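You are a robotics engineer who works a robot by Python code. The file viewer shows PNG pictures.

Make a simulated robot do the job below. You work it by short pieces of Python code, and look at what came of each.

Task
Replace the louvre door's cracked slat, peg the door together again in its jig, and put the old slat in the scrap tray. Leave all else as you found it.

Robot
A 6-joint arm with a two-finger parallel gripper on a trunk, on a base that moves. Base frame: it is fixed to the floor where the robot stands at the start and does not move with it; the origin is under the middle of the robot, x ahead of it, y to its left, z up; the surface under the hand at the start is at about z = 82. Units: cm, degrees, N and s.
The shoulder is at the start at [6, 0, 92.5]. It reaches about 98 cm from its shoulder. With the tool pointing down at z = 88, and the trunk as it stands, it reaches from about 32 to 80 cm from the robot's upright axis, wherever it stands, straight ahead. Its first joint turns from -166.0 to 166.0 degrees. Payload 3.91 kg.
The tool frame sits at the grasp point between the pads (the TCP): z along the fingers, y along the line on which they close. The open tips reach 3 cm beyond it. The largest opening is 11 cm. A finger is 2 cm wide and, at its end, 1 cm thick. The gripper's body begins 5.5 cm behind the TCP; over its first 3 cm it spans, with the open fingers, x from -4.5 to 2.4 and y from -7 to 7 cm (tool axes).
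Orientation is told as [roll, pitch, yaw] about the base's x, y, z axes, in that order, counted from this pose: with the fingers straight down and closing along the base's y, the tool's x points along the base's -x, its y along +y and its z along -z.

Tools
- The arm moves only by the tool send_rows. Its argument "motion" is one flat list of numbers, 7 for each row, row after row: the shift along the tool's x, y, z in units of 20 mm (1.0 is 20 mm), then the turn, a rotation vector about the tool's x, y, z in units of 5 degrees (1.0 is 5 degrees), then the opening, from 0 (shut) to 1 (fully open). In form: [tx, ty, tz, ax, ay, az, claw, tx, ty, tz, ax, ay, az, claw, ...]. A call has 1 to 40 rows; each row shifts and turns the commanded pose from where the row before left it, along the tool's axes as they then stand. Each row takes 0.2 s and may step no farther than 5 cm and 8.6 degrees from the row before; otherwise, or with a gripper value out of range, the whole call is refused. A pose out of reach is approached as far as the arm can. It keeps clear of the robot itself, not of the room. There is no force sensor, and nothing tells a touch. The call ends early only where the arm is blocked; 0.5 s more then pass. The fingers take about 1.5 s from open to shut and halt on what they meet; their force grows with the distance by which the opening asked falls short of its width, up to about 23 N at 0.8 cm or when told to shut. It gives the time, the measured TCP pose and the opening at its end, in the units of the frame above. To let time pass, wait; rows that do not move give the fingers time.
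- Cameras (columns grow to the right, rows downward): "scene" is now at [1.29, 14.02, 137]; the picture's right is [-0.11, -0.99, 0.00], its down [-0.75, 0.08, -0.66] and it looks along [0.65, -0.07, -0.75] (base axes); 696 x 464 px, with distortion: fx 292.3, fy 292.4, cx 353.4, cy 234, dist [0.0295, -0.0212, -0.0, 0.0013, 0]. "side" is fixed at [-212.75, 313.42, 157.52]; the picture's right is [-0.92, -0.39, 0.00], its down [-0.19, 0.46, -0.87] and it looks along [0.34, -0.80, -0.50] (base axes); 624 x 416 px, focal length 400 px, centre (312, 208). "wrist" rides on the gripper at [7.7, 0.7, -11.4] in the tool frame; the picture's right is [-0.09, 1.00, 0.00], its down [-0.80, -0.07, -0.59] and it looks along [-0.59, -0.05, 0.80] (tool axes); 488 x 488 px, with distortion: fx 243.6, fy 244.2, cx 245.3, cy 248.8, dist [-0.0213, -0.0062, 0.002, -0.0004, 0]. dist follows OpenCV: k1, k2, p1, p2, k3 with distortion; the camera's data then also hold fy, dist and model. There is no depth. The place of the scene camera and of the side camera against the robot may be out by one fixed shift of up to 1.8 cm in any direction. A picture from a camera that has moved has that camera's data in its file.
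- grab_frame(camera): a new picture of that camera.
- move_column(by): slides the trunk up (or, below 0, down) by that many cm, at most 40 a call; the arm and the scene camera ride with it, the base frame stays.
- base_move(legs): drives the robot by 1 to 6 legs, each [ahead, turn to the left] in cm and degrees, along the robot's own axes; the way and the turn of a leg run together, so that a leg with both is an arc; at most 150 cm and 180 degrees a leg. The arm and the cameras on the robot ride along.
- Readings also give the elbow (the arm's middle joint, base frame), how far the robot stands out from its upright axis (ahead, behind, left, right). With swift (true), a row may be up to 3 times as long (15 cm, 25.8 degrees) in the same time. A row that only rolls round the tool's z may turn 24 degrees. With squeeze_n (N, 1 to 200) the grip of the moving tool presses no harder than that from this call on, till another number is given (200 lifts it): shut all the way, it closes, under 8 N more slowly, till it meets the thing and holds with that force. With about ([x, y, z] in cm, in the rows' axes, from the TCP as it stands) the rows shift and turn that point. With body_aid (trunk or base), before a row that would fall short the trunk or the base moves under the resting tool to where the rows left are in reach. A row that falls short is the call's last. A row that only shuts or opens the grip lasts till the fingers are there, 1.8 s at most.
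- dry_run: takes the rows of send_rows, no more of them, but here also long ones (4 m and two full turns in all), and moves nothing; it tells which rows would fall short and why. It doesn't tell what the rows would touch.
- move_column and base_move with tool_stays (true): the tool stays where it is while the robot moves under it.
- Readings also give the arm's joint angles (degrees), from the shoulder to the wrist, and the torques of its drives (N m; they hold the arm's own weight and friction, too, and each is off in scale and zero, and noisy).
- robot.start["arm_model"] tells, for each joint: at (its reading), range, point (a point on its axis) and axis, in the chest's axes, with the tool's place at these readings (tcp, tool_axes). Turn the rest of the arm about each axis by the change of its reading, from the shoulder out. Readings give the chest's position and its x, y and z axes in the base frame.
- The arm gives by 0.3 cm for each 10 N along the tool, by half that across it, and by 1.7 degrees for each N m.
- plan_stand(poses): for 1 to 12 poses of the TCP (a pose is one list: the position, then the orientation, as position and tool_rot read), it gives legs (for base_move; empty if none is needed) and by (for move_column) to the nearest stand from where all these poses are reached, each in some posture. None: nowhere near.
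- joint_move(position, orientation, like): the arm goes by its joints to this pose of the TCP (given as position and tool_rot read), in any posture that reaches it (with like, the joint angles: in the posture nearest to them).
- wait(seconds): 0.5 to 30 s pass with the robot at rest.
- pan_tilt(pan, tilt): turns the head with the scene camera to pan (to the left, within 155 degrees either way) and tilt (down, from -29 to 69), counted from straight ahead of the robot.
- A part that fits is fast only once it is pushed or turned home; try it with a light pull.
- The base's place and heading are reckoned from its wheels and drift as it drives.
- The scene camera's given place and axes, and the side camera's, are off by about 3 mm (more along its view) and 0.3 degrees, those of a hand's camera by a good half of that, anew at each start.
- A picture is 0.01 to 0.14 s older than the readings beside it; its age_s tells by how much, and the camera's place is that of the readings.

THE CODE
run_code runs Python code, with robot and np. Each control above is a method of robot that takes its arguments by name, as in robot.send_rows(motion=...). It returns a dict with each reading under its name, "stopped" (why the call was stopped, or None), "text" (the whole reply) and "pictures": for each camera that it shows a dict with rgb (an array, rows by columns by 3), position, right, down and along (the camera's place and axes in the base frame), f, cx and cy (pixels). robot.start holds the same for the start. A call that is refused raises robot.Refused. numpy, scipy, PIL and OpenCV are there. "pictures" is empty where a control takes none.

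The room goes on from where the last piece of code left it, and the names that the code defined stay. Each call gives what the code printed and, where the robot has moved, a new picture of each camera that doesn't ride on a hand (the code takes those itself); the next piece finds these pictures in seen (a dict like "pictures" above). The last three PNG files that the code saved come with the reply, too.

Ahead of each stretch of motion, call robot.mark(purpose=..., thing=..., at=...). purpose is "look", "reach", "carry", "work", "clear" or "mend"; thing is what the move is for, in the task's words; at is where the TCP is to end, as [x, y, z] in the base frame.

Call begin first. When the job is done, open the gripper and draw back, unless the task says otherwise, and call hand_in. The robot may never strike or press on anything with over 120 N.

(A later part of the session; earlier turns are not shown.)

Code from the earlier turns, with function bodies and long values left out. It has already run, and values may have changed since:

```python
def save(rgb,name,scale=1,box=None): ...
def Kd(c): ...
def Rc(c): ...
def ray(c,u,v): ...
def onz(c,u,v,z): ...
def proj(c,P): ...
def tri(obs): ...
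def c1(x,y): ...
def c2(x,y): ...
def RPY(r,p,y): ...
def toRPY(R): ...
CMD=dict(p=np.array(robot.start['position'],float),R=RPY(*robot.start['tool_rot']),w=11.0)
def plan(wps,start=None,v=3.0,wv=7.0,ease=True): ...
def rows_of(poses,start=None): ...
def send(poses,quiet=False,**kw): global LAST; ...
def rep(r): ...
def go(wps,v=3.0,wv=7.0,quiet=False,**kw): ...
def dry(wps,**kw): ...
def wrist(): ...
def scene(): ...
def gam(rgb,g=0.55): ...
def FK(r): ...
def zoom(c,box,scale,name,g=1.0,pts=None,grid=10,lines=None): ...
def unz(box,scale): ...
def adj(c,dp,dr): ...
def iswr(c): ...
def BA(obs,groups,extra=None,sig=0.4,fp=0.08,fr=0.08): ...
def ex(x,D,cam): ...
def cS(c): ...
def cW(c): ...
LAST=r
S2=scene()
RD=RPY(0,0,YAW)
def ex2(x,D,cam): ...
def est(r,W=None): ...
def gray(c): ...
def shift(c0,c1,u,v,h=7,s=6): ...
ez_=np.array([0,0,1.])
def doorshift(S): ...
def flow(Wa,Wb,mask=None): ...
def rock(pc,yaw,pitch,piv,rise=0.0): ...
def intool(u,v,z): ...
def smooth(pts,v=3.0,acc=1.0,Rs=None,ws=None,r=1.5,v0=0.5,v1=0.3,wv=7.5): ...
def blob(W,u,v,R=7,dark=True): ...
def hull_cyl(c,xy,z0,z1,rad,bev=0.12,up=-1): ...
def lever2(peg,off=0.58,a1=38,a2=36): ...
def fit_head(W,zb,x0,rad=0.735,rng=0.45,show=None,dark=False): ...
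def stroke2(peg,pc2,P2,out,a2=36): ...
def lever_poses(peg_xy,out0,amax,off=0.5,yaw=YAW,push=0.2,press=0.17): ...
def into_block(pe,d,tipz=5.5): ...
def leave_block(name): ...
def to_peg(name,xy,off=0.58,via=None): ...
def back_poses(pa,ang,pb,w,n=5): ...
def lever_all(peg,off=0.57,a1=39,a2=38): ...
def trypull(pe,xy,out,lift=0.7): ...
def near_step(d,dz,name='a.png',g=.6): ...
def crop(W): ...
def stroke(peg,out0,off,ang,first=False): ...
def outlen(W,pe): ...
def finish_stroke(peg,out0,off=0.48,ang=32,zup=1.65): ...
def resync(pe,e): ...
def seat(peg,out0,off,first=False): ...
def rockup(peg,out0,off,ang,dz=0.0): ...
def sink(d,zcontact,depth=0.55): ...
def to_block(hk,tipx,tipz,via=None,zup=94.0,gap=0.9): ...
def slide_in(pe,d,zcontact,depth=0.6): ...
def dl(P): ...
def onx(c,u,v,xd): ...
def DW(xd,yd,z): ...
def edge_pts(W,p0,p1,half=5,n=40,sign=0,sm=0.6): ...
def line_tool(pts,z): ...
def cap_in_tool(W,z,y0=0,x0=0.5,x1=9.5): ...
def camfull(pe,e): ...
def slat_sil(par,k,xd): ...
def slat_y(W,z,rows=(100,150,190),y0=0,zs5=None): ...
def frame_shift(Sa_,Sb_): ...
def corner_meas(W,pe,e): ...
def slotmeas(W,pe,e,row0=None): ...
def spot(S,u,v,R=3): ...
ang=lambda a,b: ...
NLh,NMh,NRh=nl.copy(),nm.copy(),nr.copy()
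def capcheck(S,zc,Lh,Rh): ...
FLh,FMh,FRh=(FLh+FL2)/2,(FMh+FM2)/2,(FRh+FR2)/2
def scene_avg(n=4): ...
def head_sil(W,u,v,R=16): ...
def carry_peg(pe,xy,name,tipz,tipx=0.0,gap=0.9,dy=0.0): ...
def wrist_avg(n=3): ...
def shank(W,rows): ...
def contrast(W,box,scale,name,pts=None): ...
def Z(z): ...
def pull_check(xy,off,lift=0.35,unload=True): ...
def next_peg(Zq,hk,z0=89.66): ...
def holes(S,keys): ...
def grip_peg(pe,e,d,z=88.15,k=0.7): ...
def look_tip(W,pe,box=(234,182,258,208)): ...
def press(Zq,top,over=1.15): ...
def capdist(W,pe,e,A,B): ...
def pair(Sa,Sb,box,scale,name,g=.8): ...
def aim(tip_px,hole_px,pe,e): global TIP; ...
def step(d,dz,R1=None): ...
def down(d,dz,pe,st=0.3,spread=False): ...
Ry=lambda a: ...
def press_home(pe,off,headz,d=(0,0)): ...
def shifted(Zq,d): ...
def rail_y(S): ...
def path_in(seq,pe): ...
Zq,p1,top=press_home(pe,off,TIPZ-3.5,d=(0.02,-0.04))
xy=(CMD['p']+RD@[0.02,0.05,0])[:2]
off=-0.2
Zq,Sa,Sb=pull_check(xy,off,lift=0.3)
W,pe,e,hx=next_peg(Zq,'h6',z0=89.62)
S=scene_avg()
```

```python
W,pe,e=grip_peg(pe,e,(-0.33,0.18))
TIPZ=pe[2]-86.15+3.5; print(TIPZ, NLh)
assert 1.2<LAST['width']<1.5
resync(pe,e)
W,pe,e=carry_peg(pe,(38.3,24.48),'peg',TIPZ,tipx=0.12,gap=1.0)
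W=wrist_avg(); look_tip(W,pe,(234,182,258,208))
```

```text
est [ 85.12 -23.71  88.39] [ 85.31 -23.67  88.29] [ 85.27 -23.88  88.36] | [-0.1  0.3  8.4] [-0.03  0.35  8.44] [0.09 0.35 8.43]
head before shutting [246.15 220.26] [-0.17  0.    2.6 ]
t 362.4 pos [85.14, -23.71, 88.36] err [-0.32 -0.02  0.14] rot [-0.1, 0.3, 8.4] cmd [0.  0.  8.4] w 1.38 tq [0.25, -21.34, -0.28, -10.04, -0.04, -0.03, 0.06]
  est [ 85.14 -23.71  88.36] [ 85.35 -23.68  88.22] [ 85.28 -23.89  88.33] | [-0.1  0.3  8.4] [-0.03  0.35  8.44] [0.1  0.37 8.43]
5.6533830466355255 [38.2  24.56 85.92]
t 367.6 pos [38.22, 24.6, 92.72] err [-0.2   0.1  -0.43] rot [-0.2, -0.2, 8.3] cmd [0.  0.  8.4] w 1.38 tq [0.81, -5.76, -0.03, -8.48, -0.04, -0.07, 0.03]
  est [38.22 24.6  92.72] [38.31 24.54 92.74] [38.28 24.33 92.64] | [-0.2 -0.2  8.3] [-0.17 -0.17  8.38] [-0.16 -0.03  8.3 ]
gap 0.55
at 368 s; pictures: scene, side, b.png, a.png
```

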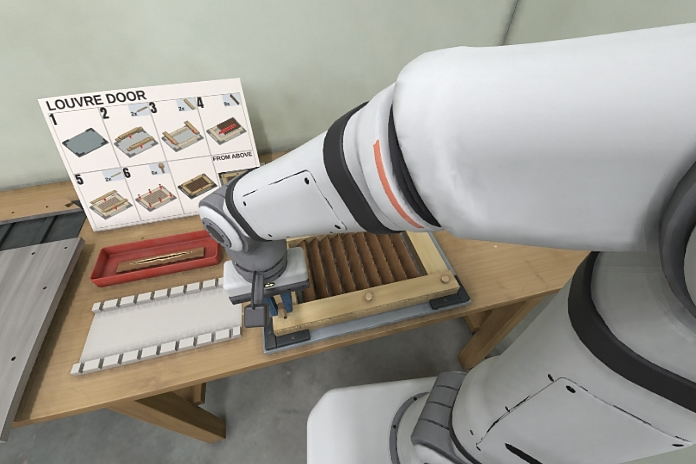

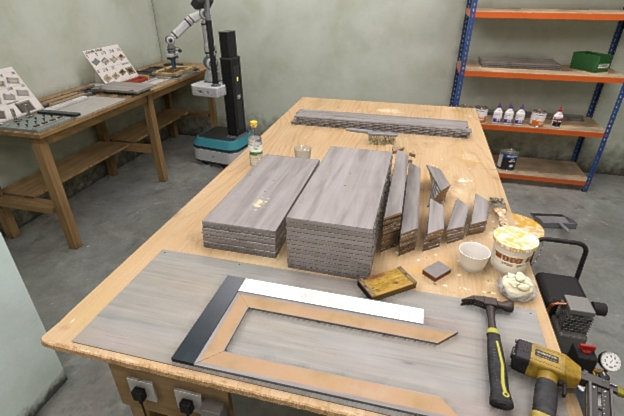

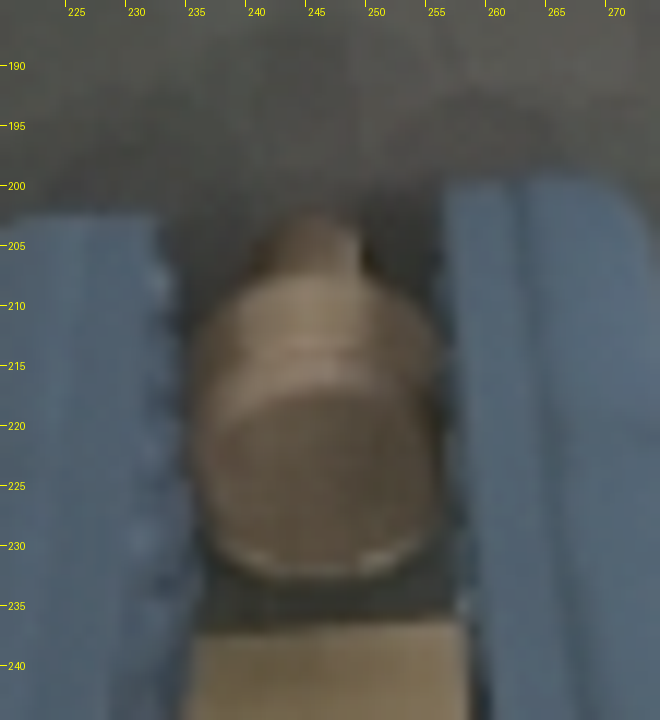

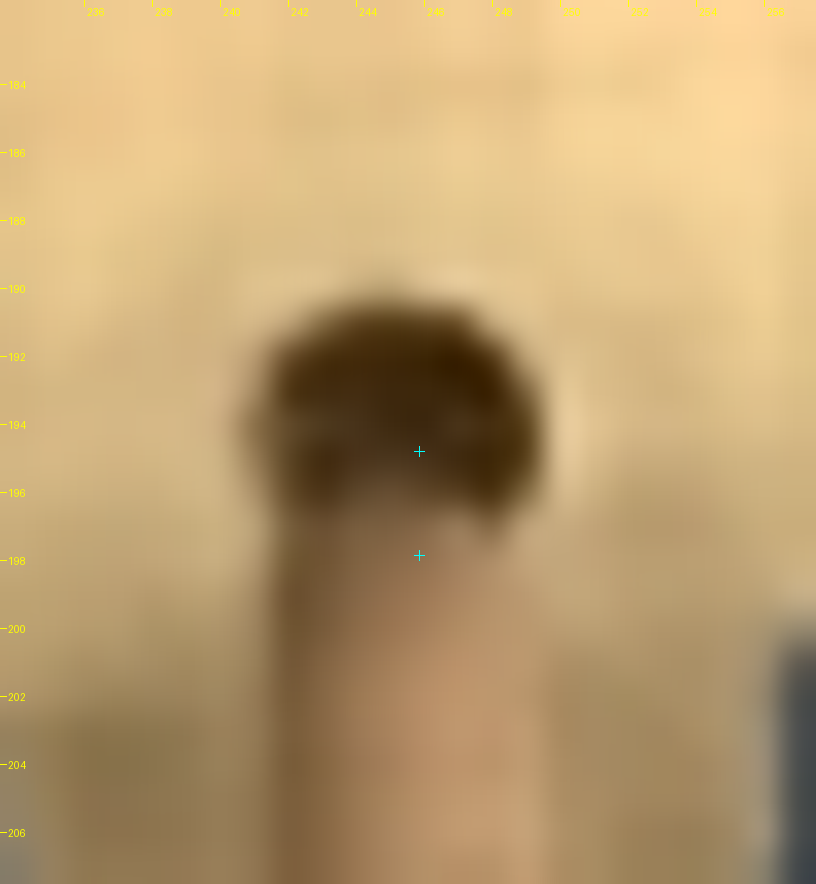

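```python
d=aim((245.4,199.2),(245.1,194.6),pe,e)
W,pe,e=step((d+[0.02,0.03])*0.7,0.3)
```

```text
tip [-0.11 -0.04  5.65] hole [38.27 24.42 86.5 ] d [ 0.13 -0.01] gap 0.55
t 368.4 pos [38.25, 24.51, 92.55] err [-0.07  0.02 -0.3 ] rot [-0.2, -0.2, 8.3] cmd [0.  0.  8.4] w 1.38 tq [0.31, -5.9, -0.26, -8.63, -0.05, -0.07, 0.07]
  est [38.25 24.51 92.55] [38.25 24.55 92.52] [38.3  24.47 92.45] | [-0.2 -0.2  8.3] [-0.1  -0.24  8.38] [-0.12 -0.16  8.32]
gap 0.35
under the tip [245.41 197.18]
at 368 s; pictures: scene, side, a.png
```

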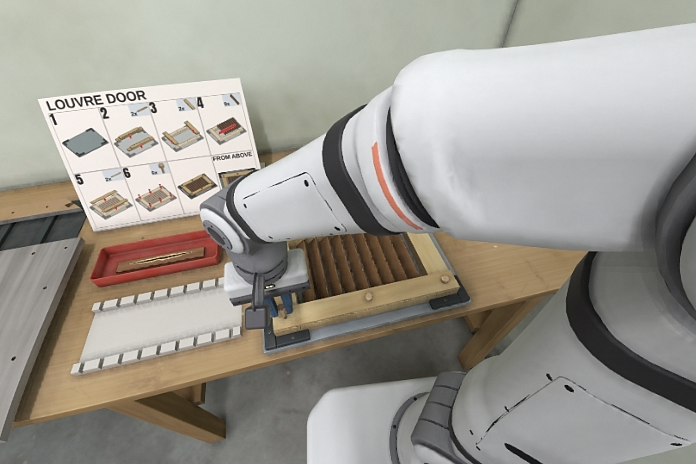

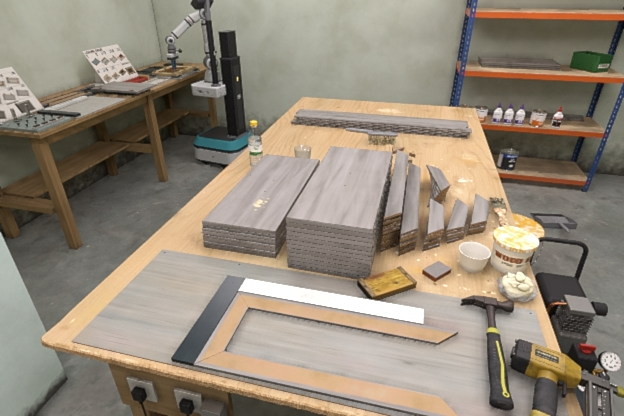

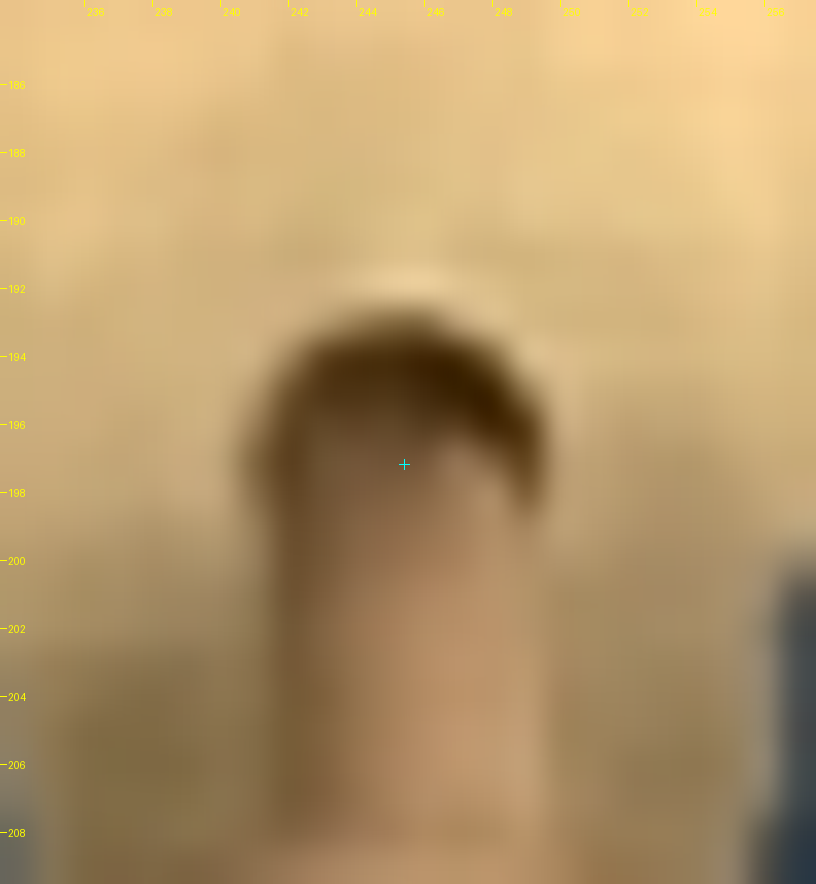

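```python
W,pe,e=path_in(((.01,0,.25),(.02,0,.5),(.04,.02,.75),(.05,.03,1.0),(.05,.03,1.25),(.05,.03,1.5)),pe)
```

```text
t 370.0 pos [38.43, 24.59, 91.13] err [ 0.17  0.07 -0.22] rot [-0.3, -0.2, 8.3] cmd [0.  0.  8.4] w 1.38 tq [-0.44, -5.07, -0.4, -7.11, 0.3, -0.21, 0.07]
  est [38.43 24.59 91.13] [38.47 24.62 91.23] [38.51 24.54 91.17] | [-0.3 -0.2  8.3] [-0.28 -0.26  8.32] [-0.16 -0.17  8.35]
sank 1.33 of 1.5 depth 0.97
at 370 s; pictures: scene, side, a.png
```

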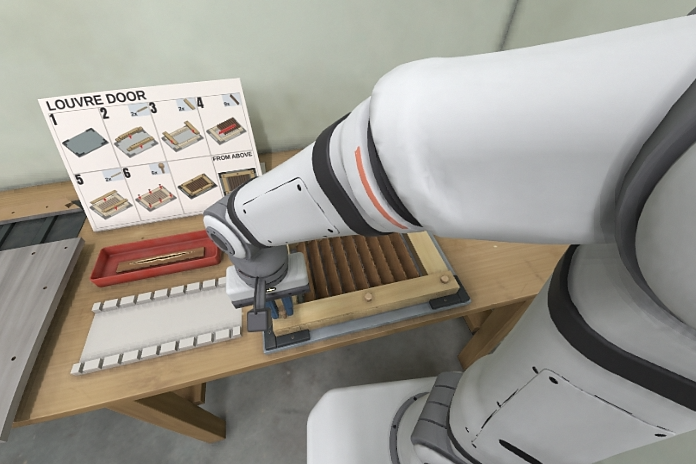

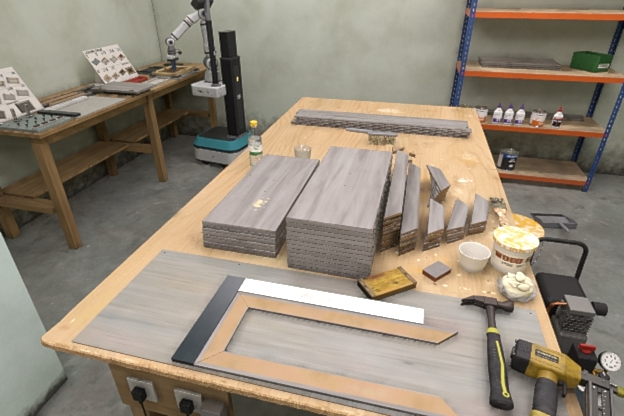

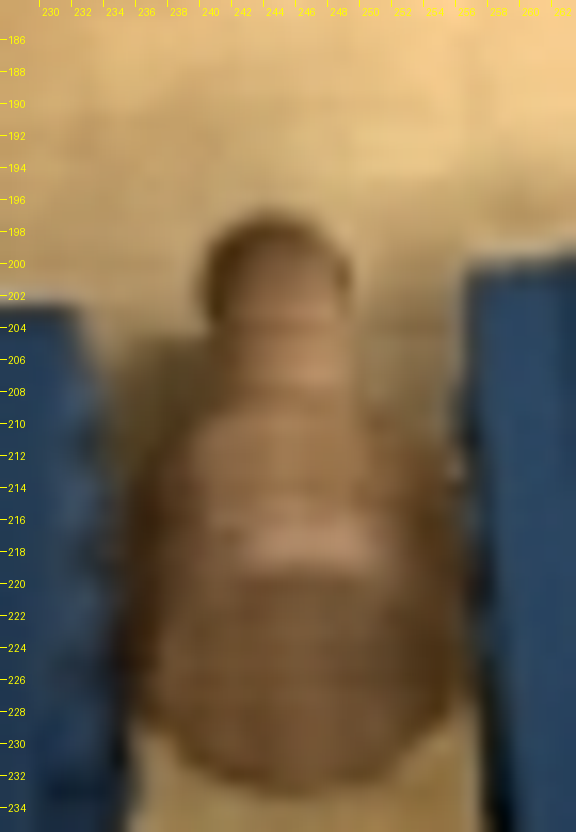

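```python
W,pe,e=path_in(((.12,-.01,0.0),(.22,-.03,.1),(.24,-.03,.3)),pe)
```

```text
t 370.8 pos [38.2, 24.53, 90.92] err [ 0.17  0.08 -0.13] rot [-0.4, -0.5, 8.4] cmd [0.  0.  8.4] w 1.34 tq [-0.73, -5.0, -0.38, -6.82, 0.79, -0.02, 0.1]
  est [38.2  24.53 90.92] [38.22 24.63 90.97] [38.15 24.45 90.99] | [-0.4 -0.5  8.4] [-0.38 -0.49  8.52] [-0.25 -0.36  8.37]
sank 0.22 of 0.3 depth 1.19
at 371 s; pictures: scene, side, a.png
```

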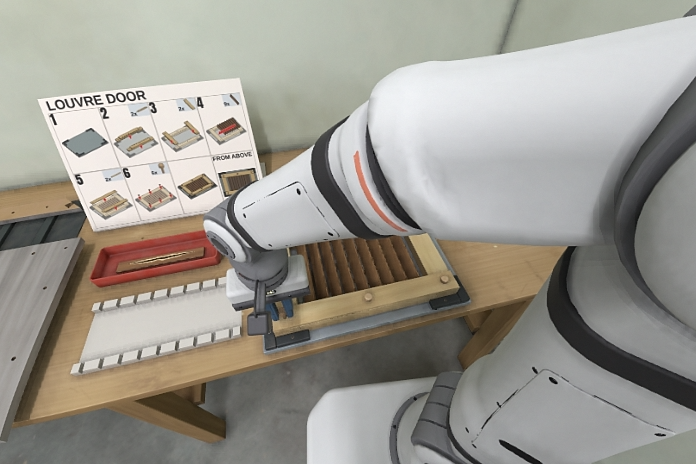

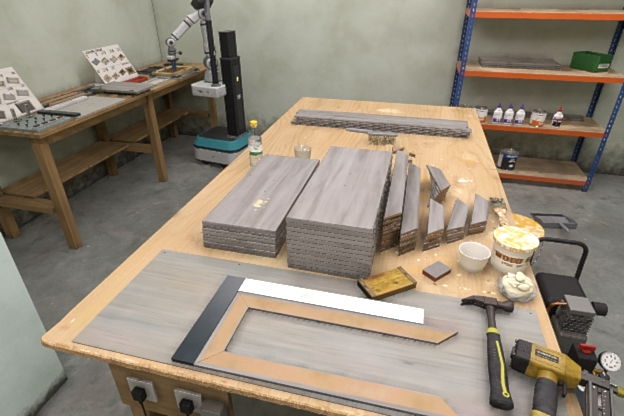

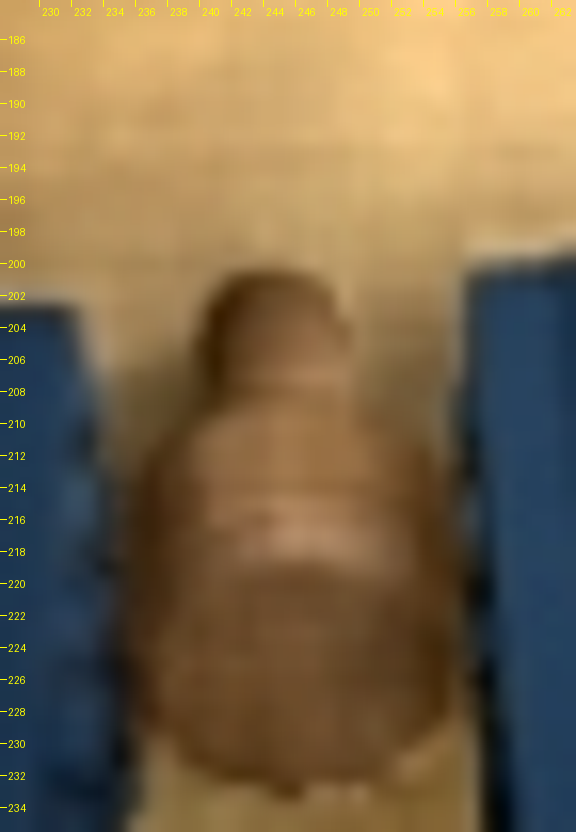

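```python
W,pe,e=path_in(((.06,-.05,.15),(.1,-.08,.45)),pe)
```

```text
t 371.4 pos [37.91, 24.49, 90.47] err [-0.03  0.13 -0.13] rot [-0.2, -0.5, 8.4] cmd [0.  0.  8.4] w 1.34 tq [-0.46, -5.27, -0.39, -5.93, 0.37, -0.03, 0.06]
  est [37.91 24.49 90.47] [37.99 24.55 90.56] [37.91 24.36 90.6 ] | [-0.2 -0.5  8.4] [-0.19 -0.46  8.5 ] [-0.04 -0.38  8.37]
sank 0.42 of 0.45 depth 1.61
at 371 s; pictures: scene, side, a.png
```

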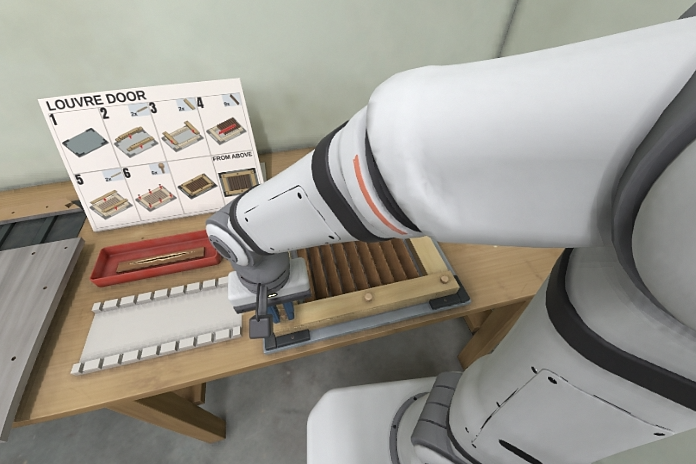

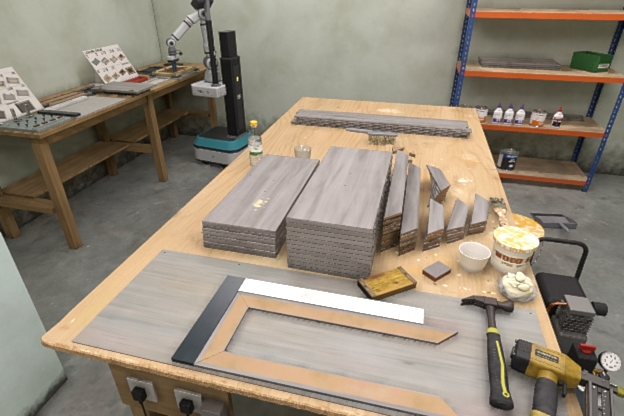

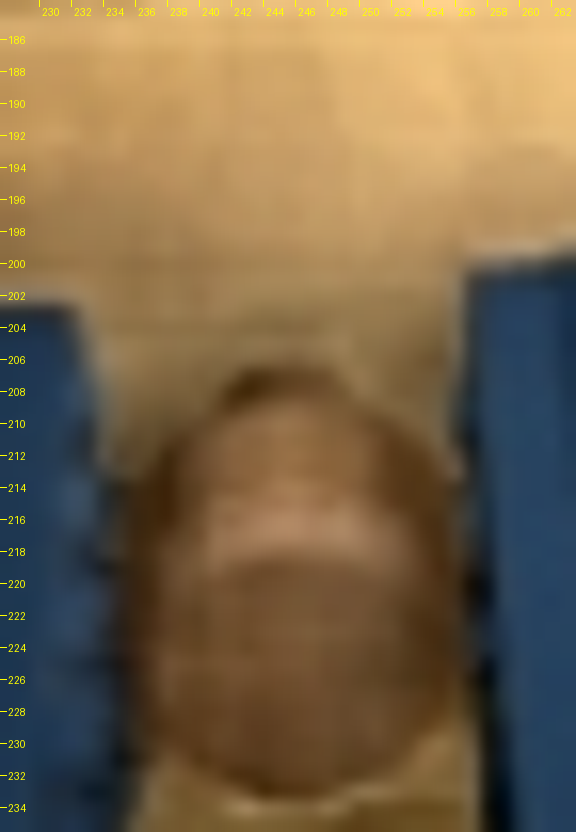

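```python
off=-0.3
Zq,p1,top=press_home(pe,off,TIPZ-3.5,d=(-0.13,-0.03))
```

```text
est [38.12 24.51 91.77] [38.09 24.49 91.69] [38.05 24.41 91.7 ] | [-0.1  0.1  8.3] [-0.13  0.14  8.5 ] [0.04 0.13 8.38]
top 91.78933972386439 at 91.72052521803516
at 372 s; pictures: scene, side, b.png
```

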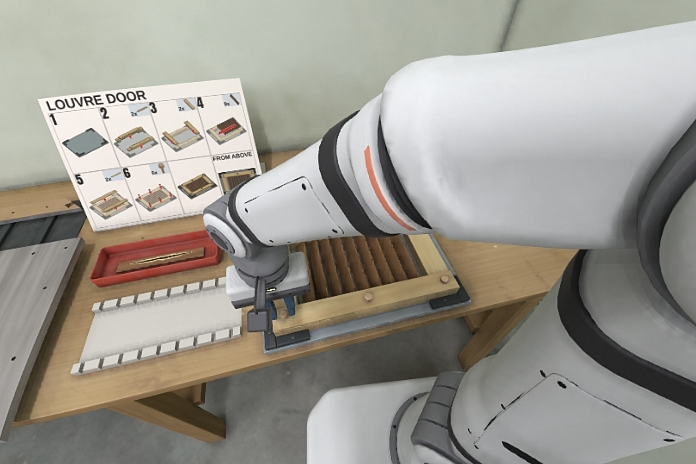

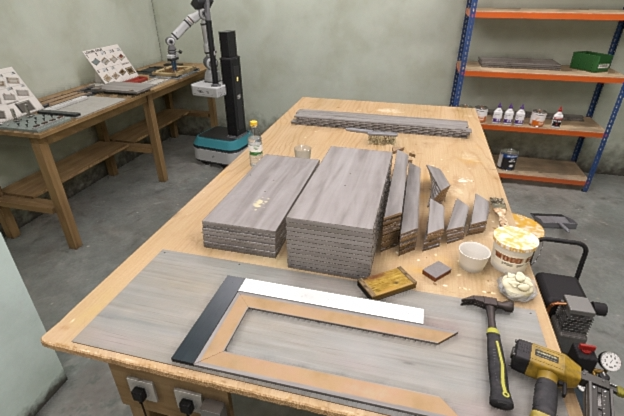

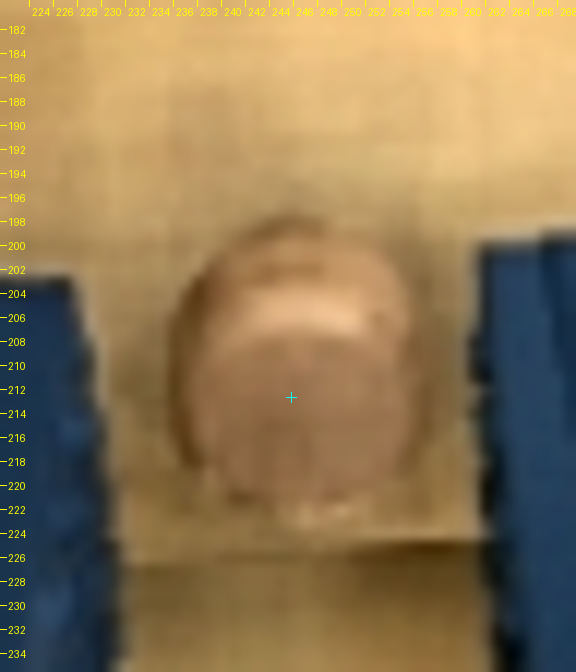

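```python
Zq=shifted(Zq,(-0.06,0.0))
W,pe,e=press(Zq,top,over=1.2)
save(gam(W['rgb'],.9),'b.png',2)
```

```text
t 374.7 pos [38.19, 24.49, 90.36] err [0.06 0.13 0.96] rot [0.0, -0.5, 8.3] cmd [0.  0.  8.4] w 0.01 tq [-0.13, 1.5, -0.32, 1.68, 0.02, -0.62, 0.05]
  est [38.19 24.49 90.36] [38.1  24.45 90.1 ] [37.95 24.38 90.32] | [ 0.  -0.5  8.3] [ 0.04 -0.38  8.4 ] [ 0.23 -0.42  8.34]
tips stop at 87.26 (home 87.3)
at 375 s; pictures: scene, side, a.png, b.png
```

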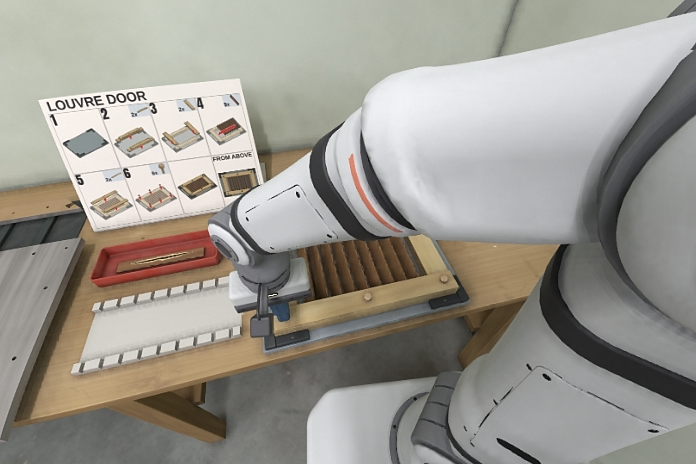

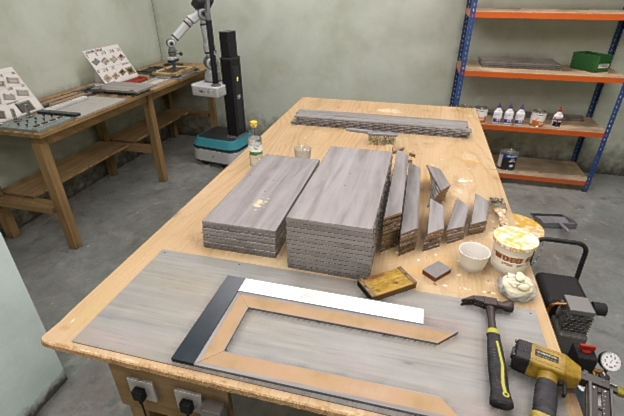

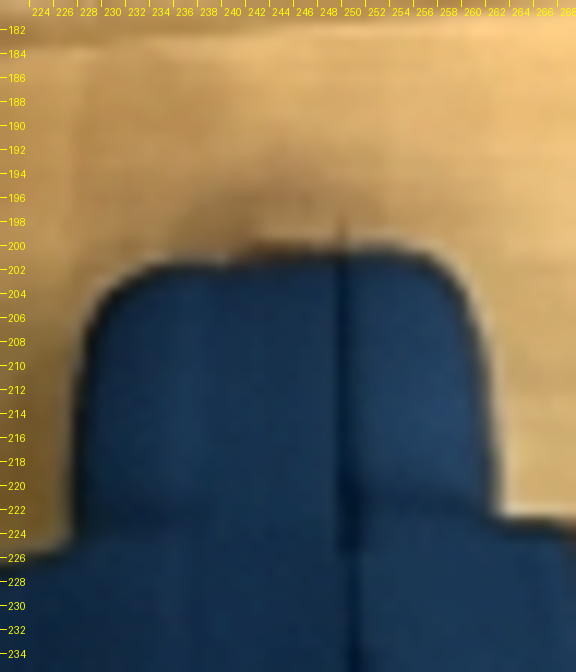

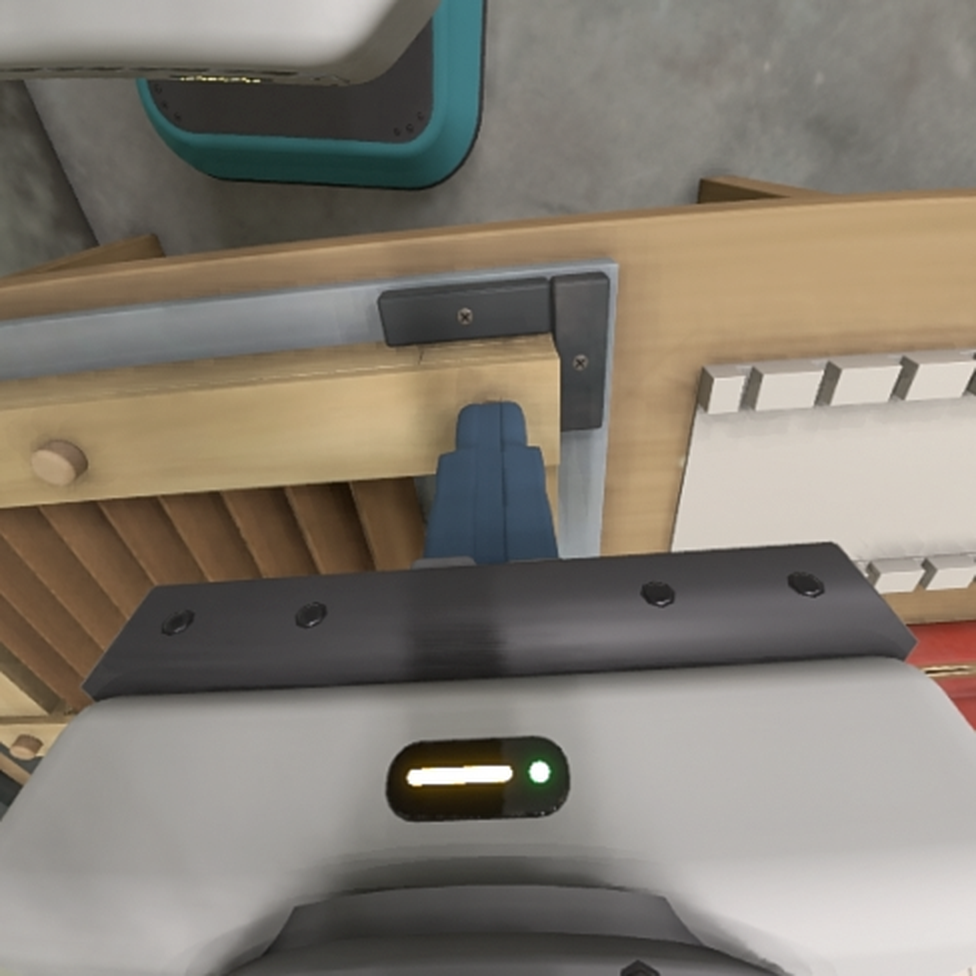

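```python
xy=CMD['p'][:2].copy()
Zq,Sa,Sb=pull_check(xy,off,lift=0.35)
for n,P in dict(NM=NMh,NR=NRh).items(): print(n,shift(Sa,Sb,*proj(cS(Sa),[*P[:2],86.5])[0],h=5,s=3))
```

```text
est [38.23 24.53 89.87] [38.14 24.59 89.73] [38.15 24.46 89.73] | [-0.2 -0.2  8.4] [-0.16 -0.15  8.5 ] [-0.01 -0.16  8.35]
t 378.0 pos [38.22, 24.5, 90.0] err [ 0.09  0.14 -0.33] rot [-0.3, -0.1, 8.3] cmd [0.  0.  8.4] w 1.4 tq [-0.59, -7.36, -0.2, -10.51, 0.16, -0.21, 0.08]
  est [38.22 24.5  90.  ] [38.19 24.63 90.  ] [38.3  24.4  89.82] | [-0.3 -0.1  8.3] [-0.16 -0.16  8.4 ] [-0.02  0.    8.36]
hand rose 0.16 torque change [-1.2 -0.8 -0.  -2.4  0.2 -0.2  0. ]
head in hand (array([0., 0.]), 1.0)  cap vs hand [array([-0.12,  0.  ]), array([-0.62, -1.  ])]
NM (array([ 0.  , -0.25]), 0.97)
NR (array([ 0.  , -0.12]), 0.98)
at 378 s; pictures: scene, side, a.png
```

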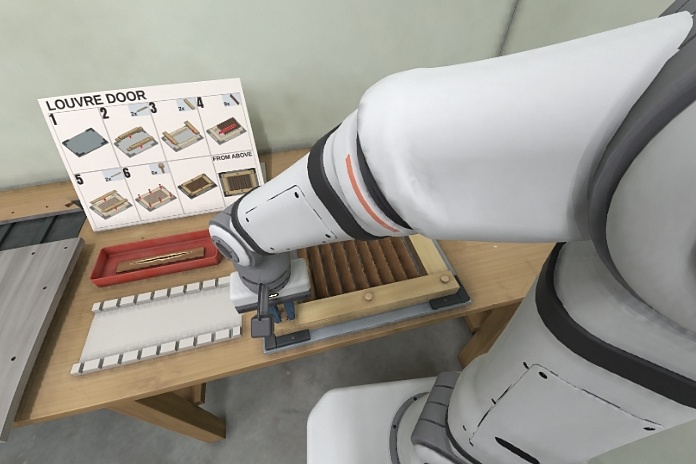

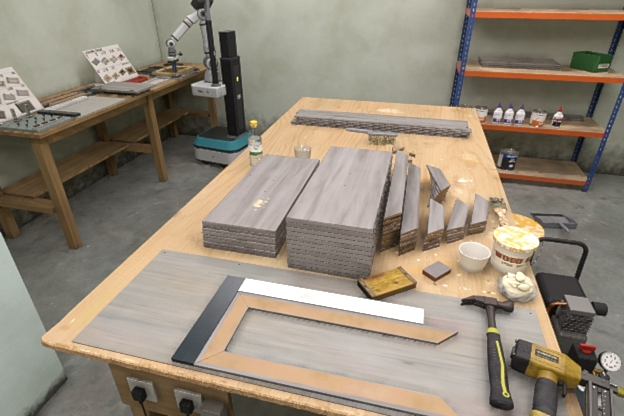

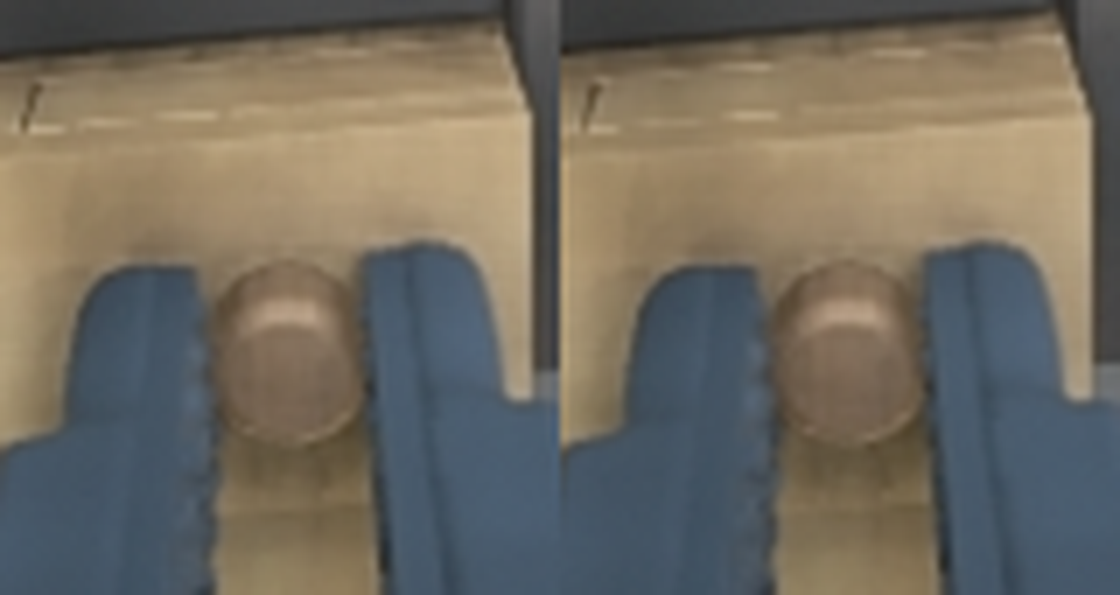

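```python
tg=np.array([51.0,6.0,106.0])
robot.mark(purpose='clear',thing='louvre door',at=[float(v) for v in tg])
r=send([(Zq(89.6),RD,0),(Zq(89.6),RD,2.6)],quiet=True)
p_,e_=est(r); resync(p_,e_)
r=send(smooth([CMD['p']+5*ez_,tg],v=4.0,r=3.0,Rs=(RD,),ws=(8.0,0.12,1.0),v0=.5,v1=.3))
W=wrist_avg(); pe,e=est(r,W); S=scene_avg()
save(gam(W['rgb'],.9),'a.png',2.2)
zoom(S,(70,140,500,385),3,'b.png',g=.9,grid=0)
```

```text
est [38.2  24.47 89.74] [38.22 24.65 89.68] | [-0.3 -0.2  8.3] [-0.21 -0.2   8.37]
t 382.0 pos [50.85, 5.81, 105.88] err [-0.15 -0.19 -0.12] rot [-0.1, -0.2, 8.5] cmd [0.  0.  8.4] w 7.99 tq [0.24, -5.73, -0.31, -9.88, -0.09, -0.11, 0.06]
  est [ 50.85   5.81 105.88] [ 50.86   5.91 105.83] [ 50.89   5.69 105.9 ] | [-0.1 -0.2  8.5] [ 0.   -0.11  8.6 ] [ 0.13 -0.02  8.45]
at 382 s; pictures: scene, side, a.png, b.png
```

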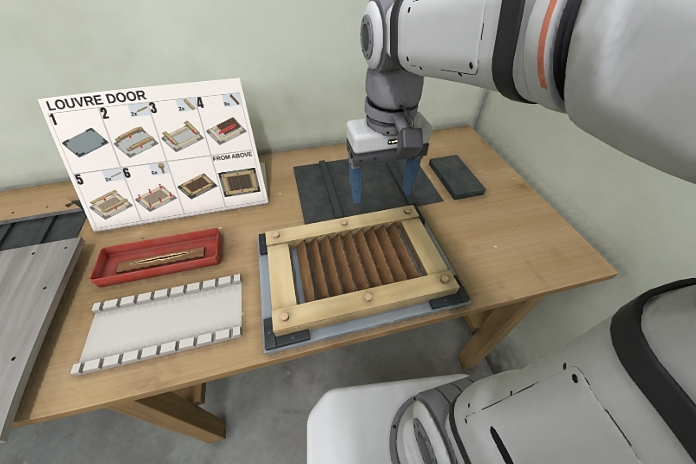

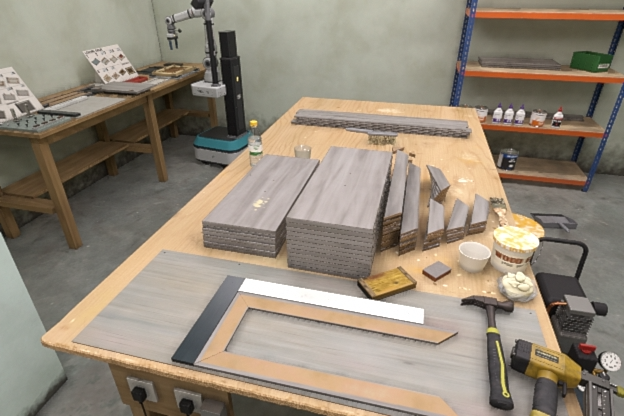

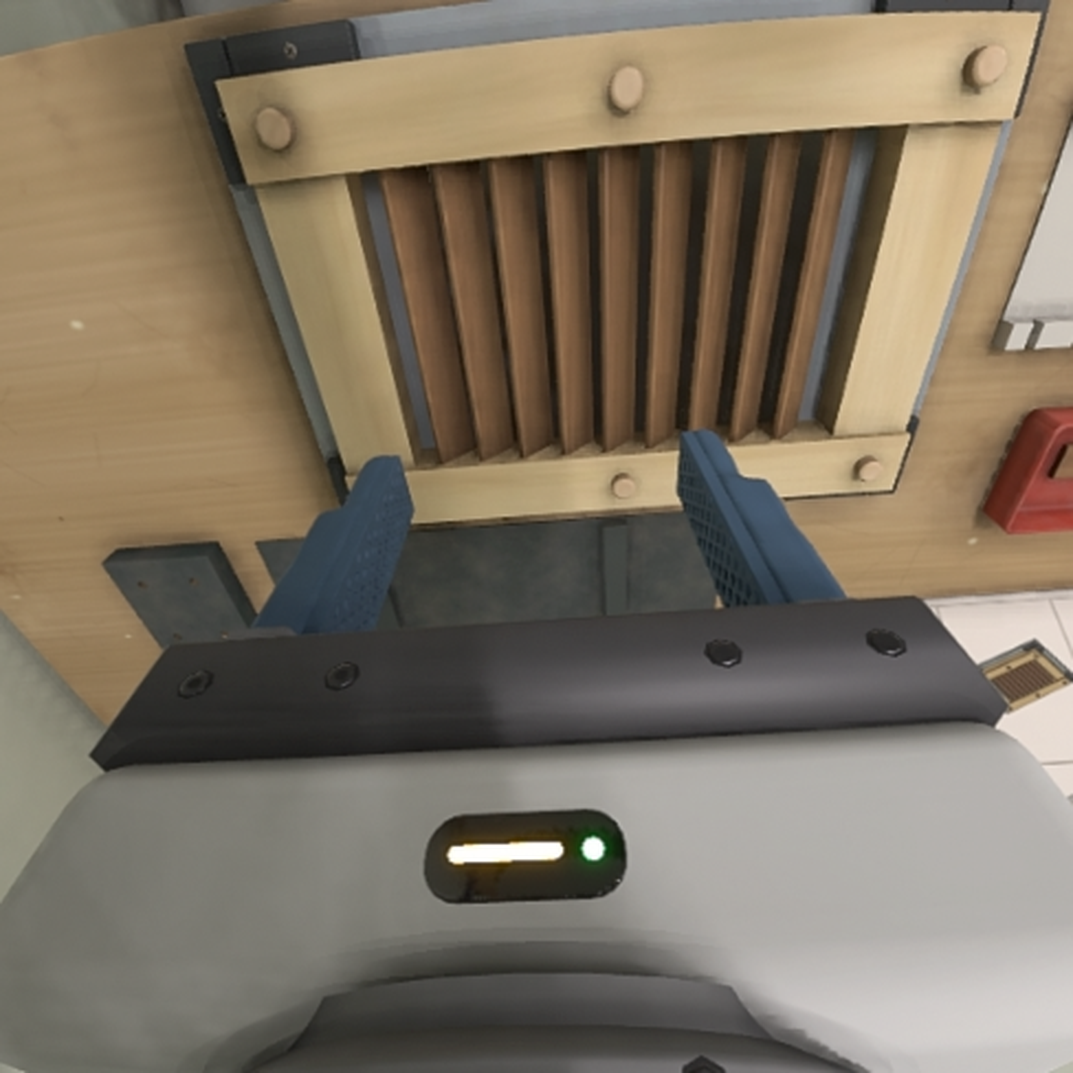

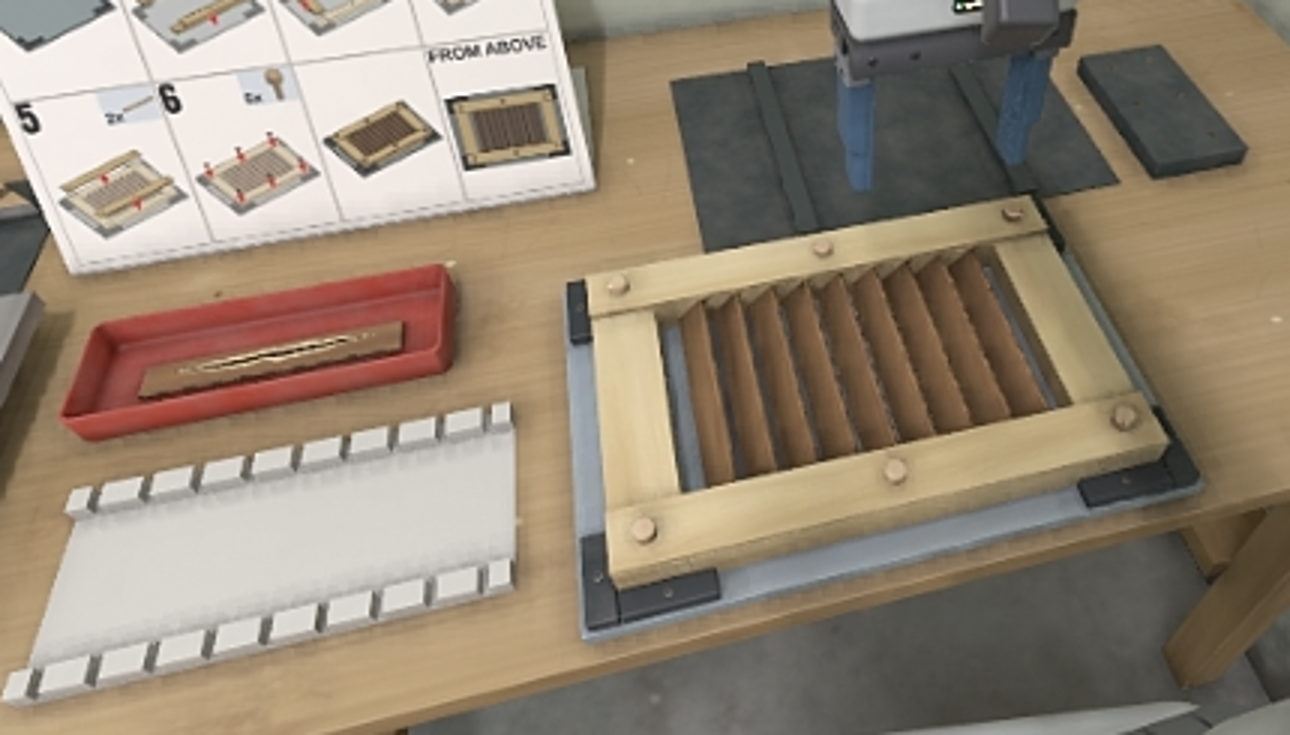

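```python
doorshift(S)
box=(255,195,475,355)
a=gam(S2['rgb'][box[1]:box[3],box[0]:box[2]],.9); b=gam(S['rgb'][box[1]:box[3],box[0]:box[2]],.9)
save(np.vstack([a,b]),'a.png',4.5)
d=np.clip(128+2*(S['rgb'].astype(float)-np.asarray(S2['rgb'],float)),0,255); save(d,'b.png',2)
tiles=[]
for s_ in (S2,S):
    row=[]
    for P in (FLh,FMh,FRh,NLh,NMh,NRh):
        u,v=proj(cS(s_),[P[0],P[1],86.9])[0].round().astype(int); row.append(gam(s_['rgb'][v-10:v+11,u-10:u+11],.9))
    tiles.append(np.hstack(row))
save(np.vstack(tiles),'c.png',11)
```

```text
NL [-0.25  0.25] 0.97 | NM [-0.12  0.12] 0.97 | FL [-0.25  0.  ] 0.96 | FR [-0.25 -0.12] 0.97 |
at 382 s; pictures: a.png, b.png, c.png
```

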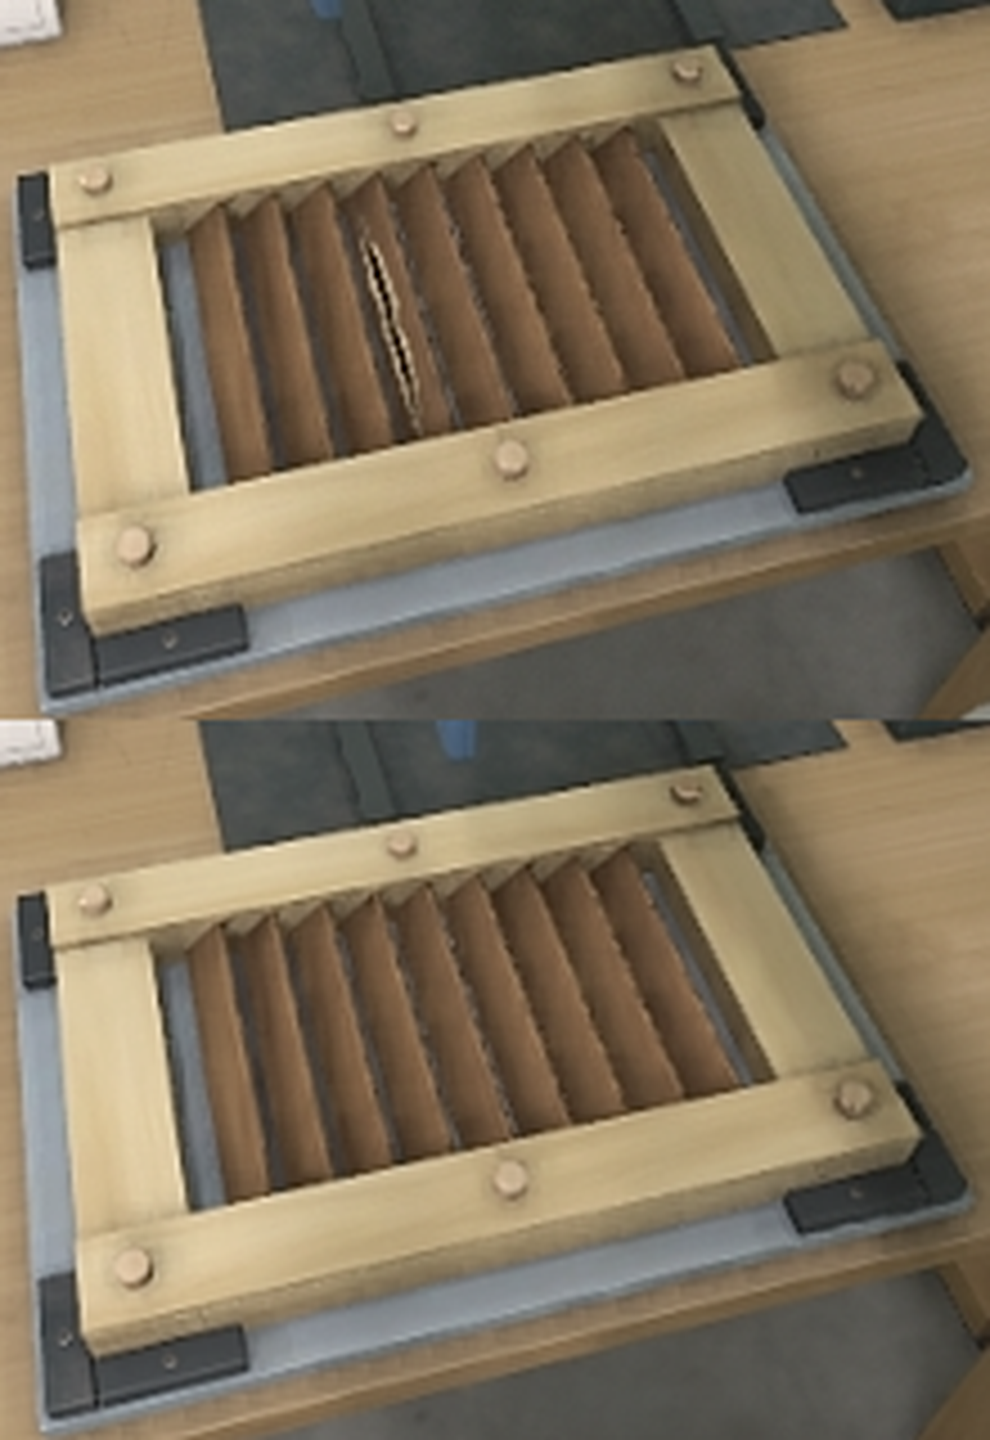

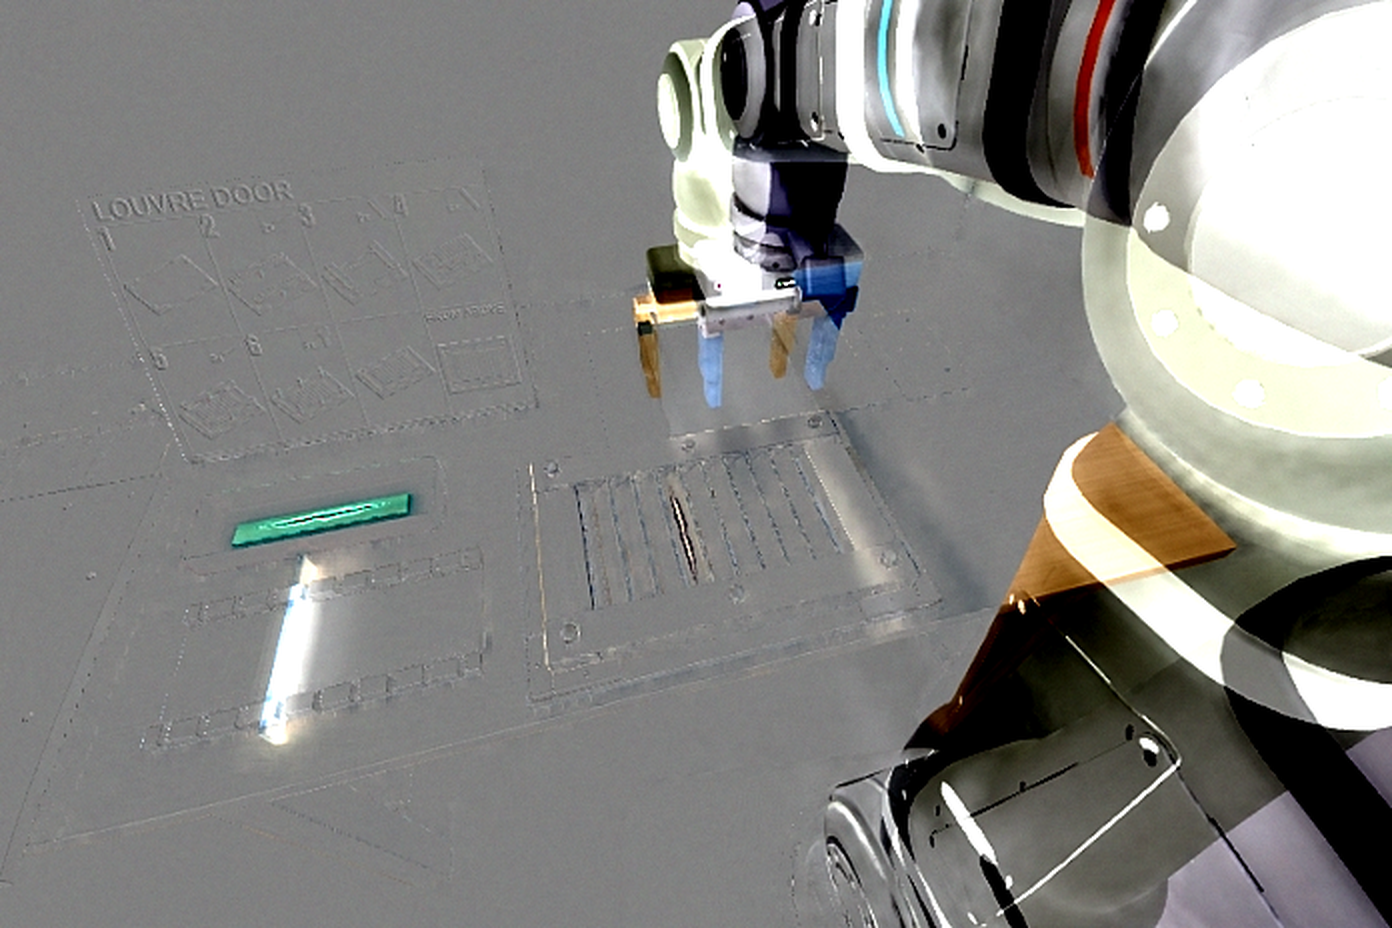

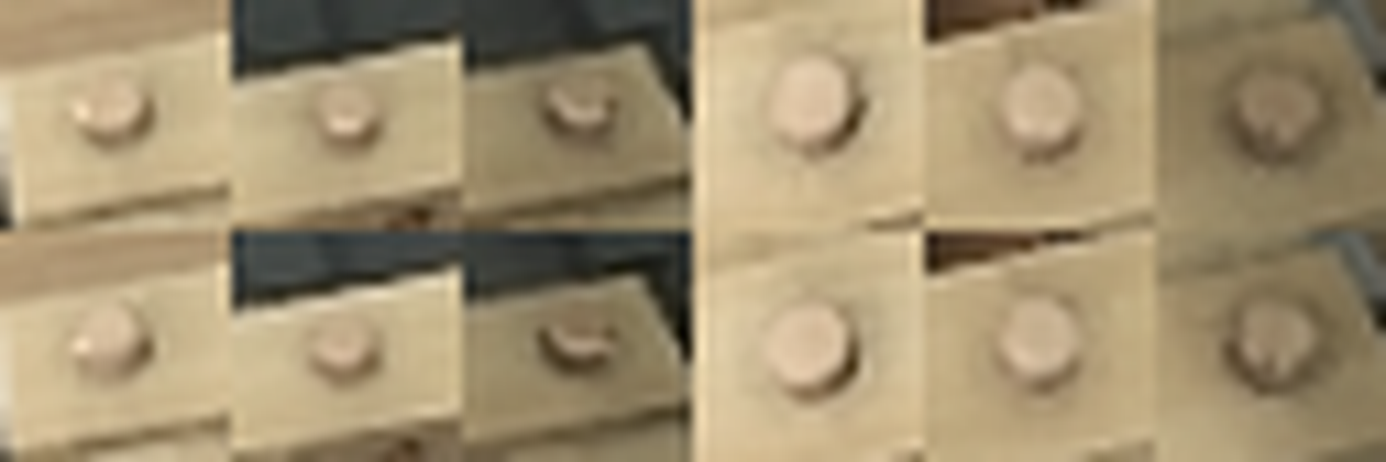

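Request:
hand_in()

```text
Handed in.
```

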